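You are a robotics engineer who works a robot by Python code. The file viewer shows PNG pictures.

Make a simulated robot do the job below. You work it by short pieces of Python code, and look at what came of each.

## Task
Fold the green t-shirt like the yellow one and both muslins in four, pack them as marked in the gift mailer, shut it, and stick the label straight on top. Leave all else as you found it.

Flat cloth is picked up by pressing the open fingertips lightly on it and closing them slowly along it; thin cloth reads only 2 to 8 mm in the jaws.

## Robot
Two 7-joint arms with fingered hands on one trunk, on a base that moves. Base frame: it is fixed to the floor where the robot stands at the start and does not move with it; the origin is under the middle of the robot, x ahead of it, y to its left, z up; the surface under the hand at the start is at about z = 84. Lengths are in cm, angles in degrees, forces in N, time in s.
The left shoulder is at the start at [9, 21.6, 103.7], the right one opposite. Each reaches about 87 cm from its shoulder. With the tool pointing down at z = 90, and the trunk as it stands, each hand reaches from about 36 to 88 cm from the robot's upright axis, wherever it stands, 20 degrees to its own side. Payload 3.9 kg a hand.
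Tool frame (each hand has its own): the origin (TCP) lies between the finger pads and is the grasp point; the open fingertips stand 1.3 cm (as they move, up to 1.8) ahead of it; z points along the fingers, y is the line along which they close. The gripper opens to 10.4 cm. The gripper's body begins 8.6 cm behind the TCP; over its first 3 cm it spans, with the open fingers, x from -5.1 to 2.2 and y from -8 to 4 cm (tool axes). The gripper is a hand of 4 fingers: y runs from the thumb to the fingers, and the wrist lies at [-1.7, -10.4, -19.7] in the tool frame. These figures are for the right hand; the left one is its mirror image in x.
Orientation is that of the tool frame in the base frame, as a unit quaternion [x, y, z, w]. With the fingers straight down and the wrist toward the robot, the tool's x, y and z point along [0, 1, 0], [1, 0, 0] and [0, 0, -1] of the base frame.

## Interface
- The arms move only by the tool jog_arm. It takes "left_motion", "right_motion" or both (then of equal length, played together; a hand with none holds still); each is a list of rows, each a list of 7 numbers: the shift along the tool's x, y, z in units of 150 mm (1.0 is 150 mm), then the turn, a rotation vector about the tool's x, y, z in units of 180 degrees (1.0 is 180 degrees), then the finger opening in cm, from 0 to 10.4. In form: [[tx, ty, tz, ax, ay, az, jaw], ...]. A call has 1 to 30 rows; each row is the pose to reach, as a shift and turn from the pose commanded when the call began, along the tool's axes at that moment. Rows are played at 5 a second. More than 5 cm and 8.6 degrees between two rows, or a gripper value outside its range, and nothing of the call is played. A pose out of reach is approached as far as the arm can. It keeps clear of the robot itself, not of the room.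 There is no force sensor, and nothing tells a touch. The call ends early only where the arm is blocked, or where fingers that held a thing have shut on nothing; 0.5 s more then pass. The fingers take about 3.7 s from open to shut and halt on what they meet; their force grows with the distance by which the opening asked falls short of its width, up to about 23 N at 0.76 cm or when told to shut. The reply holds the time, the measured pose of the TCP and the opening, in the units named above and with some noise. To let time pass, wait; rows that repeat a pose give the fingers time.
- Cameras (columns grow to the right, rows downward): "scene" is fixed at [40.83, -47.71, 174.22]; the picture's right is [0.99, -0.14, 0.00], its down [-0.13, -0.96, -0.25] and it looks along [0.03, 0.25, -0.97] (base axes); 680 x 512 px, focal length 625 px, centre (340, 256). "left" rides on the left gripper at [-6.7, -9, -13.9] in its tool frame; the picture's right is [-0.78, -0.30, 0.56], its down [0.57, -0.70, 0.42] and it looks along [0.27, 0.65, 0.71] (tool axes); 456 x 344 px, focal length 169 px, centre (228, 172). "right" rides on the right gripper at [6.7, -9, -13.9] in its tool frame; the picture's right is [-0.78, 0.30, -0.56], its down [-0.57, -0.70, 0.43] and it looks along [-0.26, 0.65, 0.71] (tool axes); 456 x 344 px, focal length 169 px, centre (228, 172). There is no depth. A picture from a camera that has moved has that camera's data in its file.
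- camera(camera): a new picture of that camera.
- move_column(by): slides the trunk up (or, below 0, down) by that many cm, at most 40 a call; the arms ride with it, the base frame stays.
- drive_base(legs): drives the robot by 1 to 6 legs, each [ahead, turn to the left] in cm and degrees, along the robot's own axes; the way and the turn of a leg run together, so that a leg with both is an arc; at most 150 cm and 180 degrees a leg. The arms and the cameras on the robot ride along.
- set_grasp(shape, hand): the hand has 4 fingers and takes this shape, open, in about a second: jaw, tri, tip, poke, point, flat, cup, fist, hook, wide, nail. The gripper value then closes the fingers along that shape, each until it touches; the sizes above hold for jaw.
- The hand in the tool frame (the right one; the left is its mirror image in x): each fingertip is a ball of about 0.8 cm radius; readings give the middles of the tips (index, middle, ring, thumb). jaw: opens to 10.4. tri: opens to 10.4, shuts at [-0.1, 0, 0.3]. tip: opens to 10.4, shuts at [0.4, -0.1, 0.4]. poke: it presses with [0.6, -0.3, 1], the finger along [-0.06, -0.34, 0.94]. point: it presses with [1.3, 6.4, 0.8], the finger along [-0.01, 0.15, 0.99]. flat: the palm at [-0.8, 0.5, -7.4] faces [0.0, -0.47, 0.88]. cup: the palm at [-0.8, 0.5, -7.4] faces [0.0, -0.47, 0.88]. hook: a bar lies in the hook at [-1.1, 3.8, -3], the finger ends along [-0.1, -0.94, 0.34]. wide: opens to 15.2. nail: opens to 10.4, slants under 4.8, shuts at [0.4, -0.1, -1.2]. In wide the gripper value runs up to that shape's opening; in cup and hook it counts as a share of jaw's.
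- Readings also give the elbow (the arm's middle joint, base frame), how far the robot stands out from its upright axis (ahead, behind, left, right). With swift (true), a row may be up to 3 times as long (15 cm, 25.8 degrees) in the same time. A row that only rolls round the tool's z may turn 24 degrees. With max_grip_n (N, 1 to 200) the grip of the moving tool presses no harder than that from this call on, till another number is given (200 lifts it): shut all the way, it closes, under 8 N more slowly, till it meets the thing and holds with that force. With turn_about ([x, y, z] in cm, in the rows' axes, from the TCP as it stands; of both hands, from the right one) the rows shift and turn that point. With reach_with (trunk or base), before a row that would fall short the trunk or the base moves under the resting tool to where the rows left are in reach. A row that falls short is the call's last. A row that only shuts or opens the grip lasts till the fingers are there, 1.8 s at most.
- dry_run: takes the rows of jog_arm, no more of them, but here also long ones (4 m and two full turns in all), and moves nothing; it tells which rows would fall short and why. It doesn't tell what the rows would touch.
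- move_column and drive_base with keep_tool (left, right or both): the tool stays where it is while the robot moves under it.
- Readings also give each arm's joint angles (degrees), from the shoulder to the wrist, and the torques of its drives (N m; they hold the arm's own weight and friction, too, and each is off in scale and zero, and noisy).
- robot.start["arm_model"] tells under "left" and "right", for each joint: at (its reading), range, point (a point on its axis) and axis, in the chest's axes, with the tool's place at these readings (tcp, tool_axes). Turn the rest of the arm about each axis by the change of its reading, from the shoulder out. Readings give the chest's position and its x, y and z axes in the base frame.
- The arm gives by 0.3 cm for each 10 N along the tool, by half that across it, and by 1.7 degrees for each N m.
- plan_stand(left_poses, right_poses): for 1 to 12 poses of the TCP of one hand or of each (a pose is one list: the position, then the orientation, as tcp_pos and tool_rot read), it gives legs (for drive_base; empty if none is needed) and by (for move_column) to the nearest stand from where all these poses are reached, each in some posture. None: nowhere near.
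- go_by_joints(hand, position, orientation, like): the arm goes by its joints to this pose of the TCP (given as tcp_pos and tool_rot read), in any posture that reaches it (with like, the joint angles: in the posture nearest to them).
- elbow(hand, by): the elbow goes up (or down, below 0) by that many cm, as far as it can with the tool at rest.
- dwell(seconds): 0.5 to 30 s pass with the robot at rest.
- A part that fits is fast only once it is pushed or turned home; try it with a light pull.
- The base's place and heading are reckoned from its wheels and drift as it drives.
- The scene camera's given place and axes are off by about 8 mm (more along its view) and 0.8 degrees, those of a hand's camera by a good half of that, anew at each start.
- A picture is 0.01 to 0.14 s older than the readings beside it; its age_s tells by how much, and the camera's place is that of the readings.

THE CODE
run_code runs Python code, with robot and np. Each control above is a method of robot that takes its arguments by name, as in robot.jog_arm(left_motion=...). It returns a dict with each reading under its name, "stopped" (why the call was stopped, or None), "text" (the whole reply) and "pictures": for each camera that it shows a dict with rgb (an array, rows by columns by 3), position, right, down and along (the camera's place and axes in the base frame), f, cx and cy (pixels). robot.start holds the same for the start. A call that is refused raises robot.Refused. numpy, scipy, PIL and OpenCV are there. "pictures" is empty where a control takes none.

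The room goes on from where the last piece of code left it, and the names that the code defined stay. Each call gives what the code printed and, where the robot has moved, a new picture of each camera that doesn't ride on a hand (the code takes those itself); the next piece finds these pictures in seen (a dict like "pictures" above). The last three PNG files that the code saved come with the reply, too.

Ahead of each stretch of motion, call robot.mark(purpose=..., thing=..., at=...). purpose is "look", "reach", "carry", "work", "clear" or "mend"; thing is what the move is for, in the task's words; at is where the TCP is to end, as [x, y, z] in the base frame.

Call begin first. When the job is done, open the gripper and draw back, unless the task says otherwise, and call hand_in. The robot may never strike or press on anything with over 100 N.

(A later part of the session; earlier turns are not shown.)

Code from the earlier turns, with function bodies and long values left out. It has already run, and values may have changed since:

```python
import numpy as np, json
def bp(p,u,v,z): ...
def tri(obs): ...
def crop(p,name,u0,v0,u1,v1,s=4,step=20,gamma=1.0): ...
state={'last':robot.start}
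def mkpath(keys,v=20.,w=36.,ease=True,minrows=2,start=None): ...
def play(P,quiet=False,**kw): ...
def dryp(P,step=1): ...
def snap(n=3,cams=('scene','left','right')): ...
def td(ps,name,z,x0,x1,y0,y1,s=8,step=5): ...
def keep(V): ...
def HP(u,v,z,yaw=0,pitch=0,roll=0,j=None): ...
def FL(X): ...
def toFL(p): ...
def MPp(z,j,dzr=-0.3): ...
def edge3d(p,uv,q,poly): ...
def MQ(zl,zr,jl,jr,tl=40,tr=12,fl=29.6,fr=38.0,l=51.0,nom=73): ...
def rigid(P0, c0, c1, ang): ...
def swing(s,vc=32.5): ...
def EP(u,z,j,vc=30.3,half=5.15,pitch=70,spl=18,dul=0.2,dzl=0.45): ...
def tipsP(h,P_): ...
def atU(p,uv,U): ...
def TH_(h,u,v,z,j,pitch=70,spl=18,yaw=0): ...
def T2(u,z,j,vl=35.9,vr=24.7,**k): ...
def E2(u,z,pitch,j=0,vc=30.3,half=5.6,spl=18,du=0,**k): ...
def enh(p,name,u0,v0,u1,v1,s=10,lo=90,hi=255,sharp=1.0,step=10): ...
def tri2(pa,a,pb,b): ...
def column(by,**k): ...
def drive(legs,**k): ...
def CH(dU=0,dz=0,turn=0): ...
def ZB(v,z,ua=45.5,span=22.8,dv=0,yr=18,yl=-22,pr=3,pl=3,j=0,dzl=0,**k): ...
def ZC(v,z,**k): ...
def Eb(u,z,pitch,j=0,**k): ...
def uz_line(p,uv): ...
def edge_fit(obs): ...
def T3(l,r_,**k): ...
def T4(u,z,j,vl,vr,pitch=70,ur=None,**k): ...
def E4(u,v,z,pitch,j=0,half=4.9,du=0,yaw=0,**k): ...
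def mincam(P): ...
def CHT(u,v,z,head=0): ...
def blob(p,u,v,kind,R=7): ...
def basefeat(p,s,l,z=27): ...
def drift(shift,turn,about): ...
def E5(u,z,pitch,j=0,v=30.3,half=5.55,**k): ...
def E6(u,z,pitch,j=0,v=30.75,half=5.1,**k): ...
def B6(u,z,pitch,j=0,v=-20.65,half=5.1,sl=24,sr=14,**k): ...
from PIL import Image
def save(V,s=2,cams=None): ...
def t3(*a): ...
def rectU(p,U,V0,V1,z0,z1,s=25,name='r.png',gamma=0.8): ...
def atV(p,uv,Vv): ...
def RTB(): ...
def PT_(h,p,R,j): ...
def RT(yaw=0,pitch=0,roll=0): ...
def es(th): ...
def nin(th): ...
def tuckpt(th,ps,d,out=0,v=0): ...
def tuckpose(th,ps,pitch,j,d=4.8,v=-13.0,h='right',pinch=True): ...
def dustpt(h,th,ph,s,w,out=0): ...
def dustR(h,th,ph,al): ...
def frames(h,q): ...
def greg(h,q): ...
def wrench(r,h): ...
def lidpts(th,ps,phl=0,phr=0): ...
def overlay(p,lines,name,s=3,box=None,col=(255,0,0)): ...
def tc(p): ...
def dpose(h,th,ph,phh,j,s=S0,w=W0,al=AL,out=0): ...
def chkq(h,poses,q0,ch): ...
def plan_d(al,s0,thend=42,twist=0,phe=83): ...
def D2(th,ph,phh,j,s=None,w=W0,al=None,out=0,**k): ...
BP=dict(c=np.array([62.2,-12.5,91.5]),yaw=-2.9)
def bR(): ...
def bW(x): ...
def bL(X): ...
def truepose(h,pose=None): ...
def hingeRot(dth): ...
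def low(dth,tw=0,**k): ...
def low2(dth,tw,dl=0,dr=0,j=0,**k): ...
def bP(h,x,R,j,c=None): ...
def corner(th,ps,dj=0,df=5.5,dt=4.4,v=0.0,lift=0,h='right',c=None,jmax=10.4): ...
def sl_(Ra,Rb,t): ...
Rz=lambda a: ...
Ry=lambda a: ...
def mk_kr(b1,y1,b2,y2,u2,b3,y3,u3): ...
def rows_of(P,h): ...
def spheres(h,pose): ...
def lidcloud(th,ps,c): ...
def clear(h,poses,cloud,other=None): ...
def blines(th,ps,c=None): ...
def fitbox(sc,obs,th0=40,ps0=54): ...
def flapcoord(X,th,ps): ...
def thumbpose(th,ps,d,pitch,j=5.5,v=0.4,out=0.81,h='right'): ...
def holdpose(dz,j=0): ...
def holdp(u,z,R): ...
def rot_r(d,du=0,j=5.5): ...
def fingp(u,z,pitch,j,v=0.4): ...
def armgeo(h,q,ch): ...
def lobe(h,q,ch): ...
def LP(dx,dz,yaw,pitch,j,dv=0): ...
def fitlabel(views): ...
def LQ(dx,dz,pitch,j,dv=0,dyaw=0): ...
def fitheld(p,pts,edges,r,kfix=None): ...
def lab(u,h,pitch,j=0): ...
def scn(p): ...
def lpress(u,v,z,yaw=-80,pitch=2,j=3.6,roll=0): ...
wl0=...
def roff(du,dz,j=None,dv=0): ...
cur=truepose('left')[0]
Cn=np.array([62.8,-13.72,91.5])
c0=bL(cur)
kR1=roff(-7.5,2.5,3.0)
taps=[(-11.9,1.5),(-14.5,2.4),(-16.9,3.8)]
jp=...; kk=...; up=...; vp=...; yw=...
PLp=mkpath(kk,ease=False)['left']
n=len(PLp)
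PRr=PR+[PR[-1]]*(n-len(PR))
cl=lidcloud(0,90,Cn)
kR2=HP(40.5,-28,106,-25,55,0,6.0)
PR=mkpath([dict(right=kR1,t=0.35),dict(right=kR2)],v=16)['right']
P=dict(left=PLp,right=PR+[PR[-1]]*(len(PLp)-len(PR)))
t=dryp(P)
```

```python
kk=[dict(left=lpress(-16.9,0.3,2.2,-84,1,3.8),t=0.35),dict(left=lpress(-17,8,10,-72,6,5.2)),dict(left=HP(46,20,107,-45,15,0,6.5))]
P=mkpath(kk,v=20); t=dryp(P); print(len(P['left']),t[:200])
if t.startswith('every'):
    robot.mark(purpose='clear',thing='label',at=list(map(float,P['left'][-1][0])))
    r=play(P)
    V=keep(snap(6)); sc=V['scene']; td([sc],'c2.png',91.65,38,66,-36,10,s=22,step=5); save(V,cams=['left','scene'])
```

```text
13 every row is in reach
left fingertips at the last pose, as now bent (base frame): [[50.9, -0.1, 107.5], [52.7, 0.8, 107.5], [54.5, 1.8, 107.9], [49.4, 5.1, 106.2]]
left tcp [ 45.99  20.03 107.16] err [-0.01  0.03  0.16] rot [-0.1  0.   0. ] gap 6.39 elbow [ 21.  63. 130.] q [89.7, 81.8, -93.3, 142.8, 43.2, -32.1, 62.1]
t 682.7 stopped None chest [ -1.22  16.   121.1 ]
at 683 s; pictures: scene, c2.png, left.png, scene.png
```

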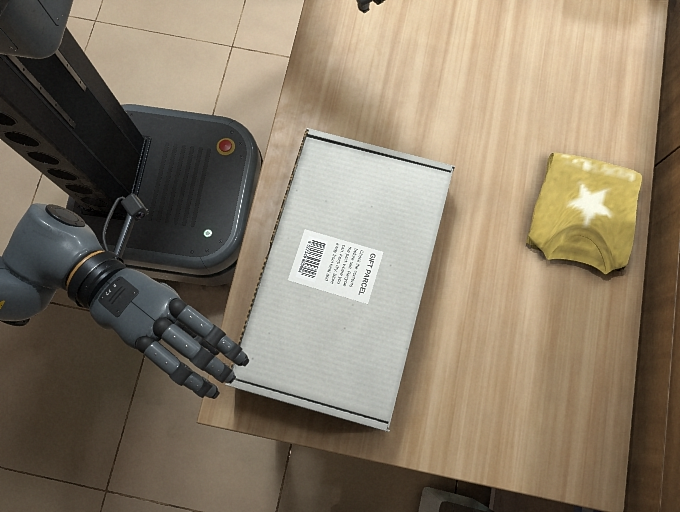

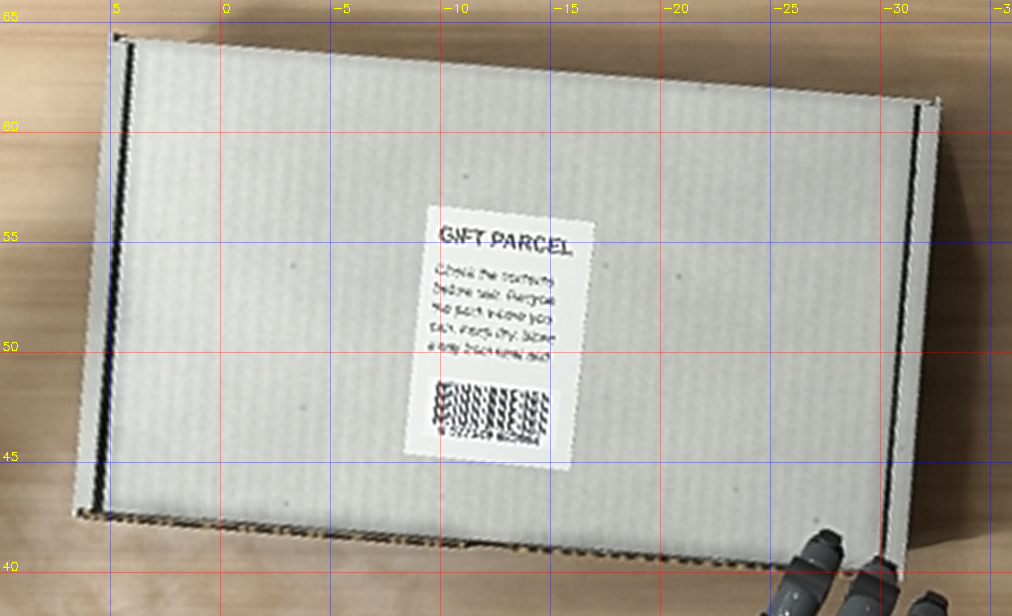

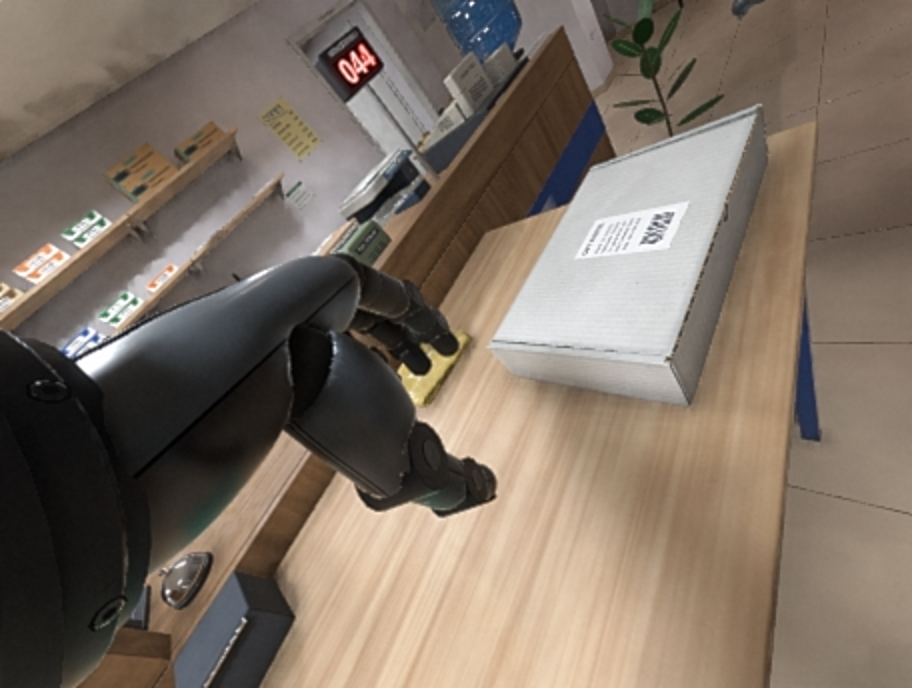

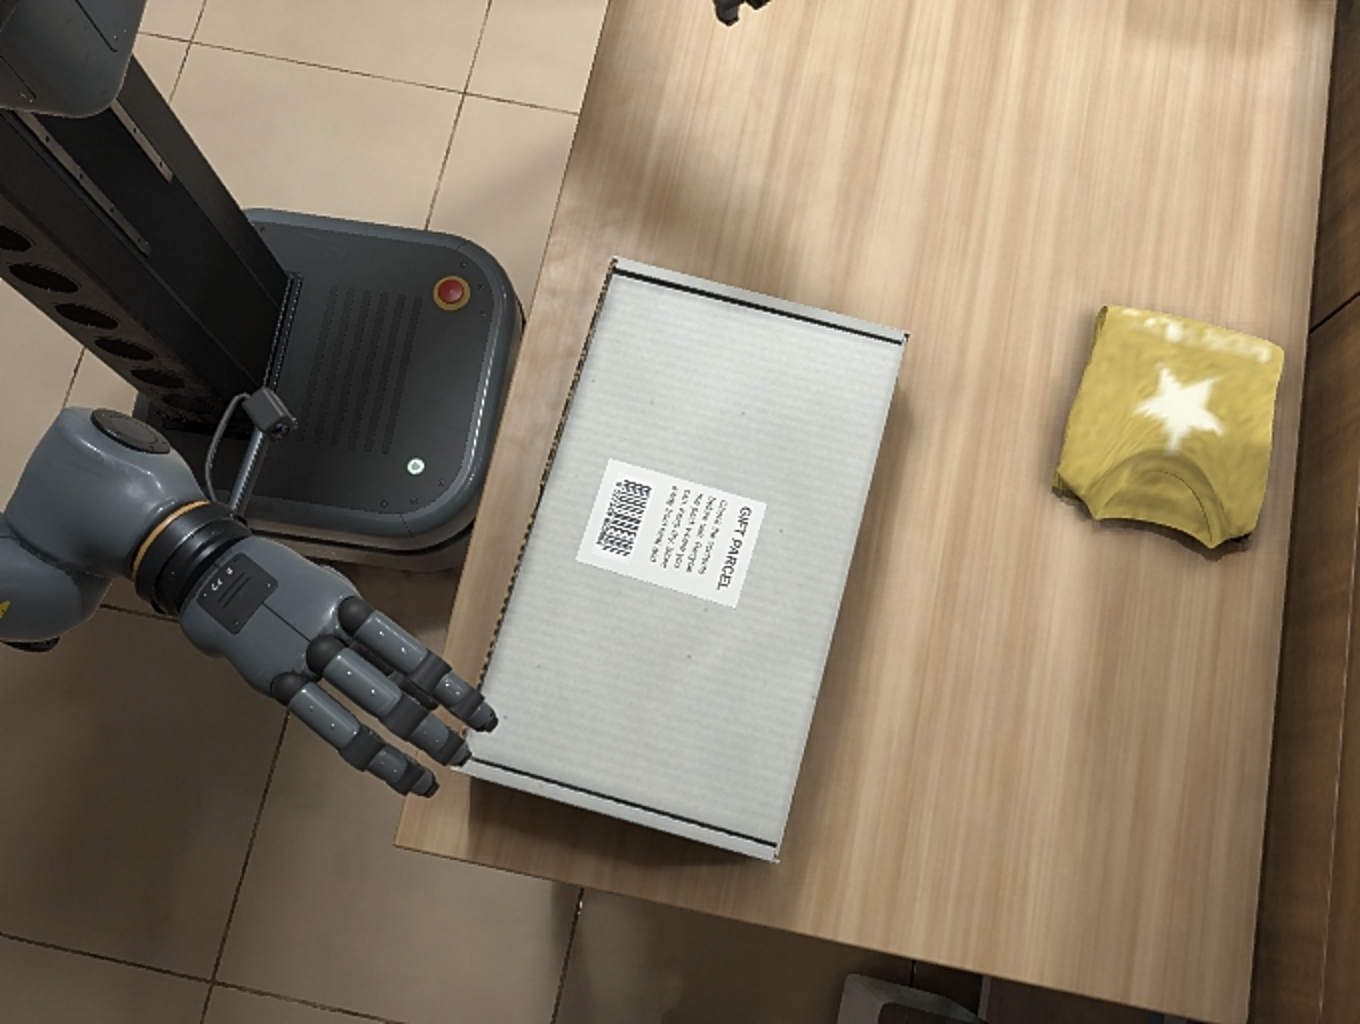

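```python
Lc=tc(V['left'])
crop(V['left'],'c1.png',235,40,395,210,s=6,step=10)
cs=dict(FL=((383.3,251.3),(287.3,129.5)),FR=((368.3,303.8),(301.5,108.8)),NR=((288.0,280.5),(344.8,100.3)),NL=((304.3,229.0),(334.3,123.7)))
Q={}
for n,(a,b) in cs.items():
    X,res=tri([(sc,*a),(Lc,*b)]); Q[n]=bL(bp(sc,*a,91.65)); print(n,bL(X).round(2),Q[n].round(2))
for n,(a,b) in dict(BL=((453.8,166.3),(245.3,173.0)),FLb=((306.3,128.8),(335.8,181.0)),BR=((389,430.3),(296,83.5))).items():
    print(n,bL(tri([(sc,*a),(Lc,*b)])[0]).round(2))
d=(Q['FL']+Q['FR']-Q['NL']-Q['NR'])/2; print('label yaw vs box',np.degrees(np.arctan2(d[1],d[0])).round(2),'centre',(sum(Q.values())/4).round(2))
Image.fromarray(np.hstack([robot.start['pictures']['scene']['rgb'],np.clip(sc['rgb'],0,255).astype(np.uint8)])).save('c2.png')
```

```text
FL [-6.4   4.09 -0.45] [-6.45  3.88  0.15]
FR [-6.89 -3.78 -0.66] [-6.58 -3.75  0.15]
NR [-17.93  -3.34  -0.76] [-17.9   -3.56   0.15]
NL [-17.83   4.31  -0.61] [-17.81   4.05   0.15]
BL [ 0.15 19.03 -0.59]
FLb [-21.89  18.94  -0.4 ]
BR [  0.23 -18.88  -0.48]
label yaw vs box -0.93 centre [-12.19   0.16   0.15]
at 683 s; pictures: c1.png, c2.png
```

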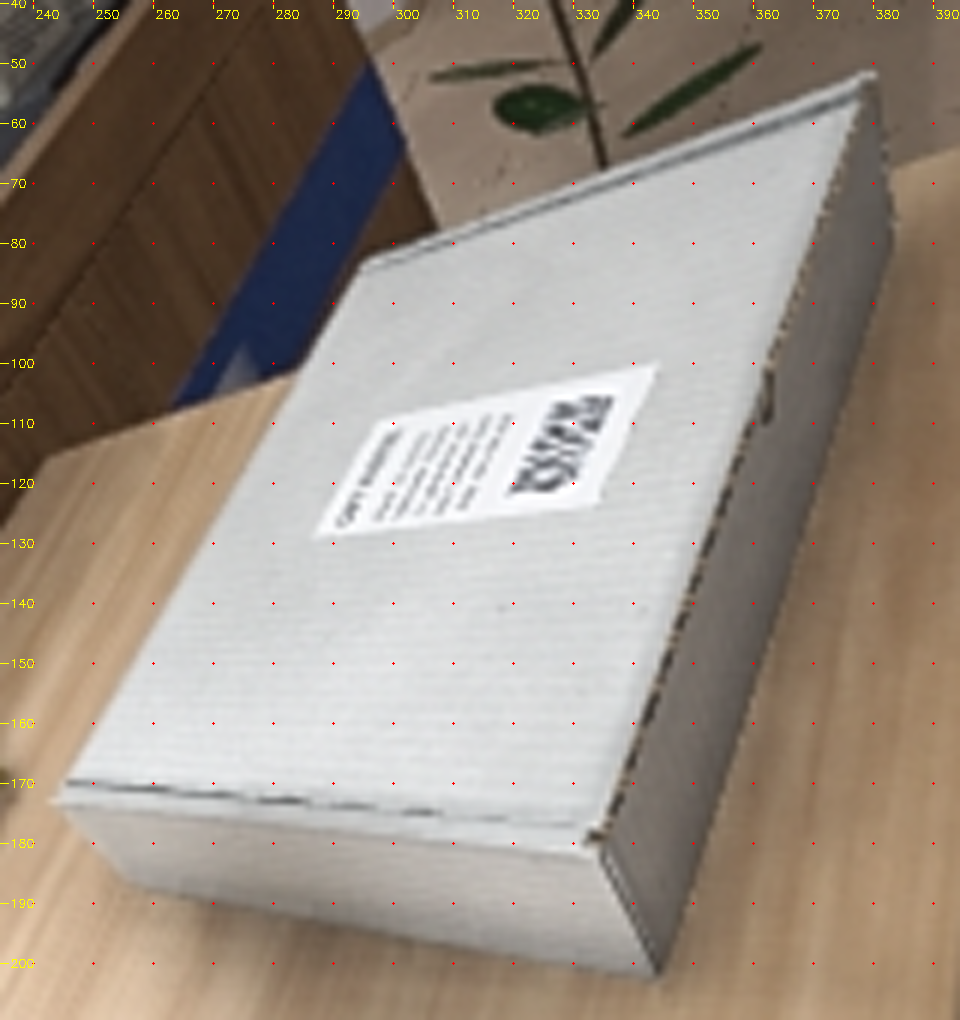

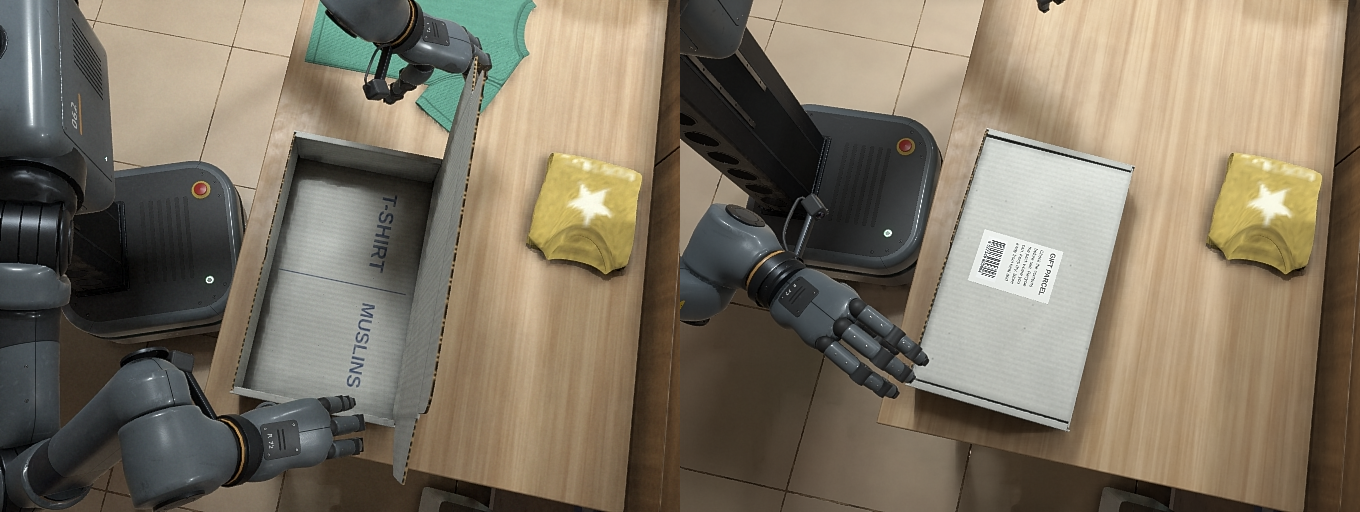

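Request:
hand_in()

```text
Handed in.
```

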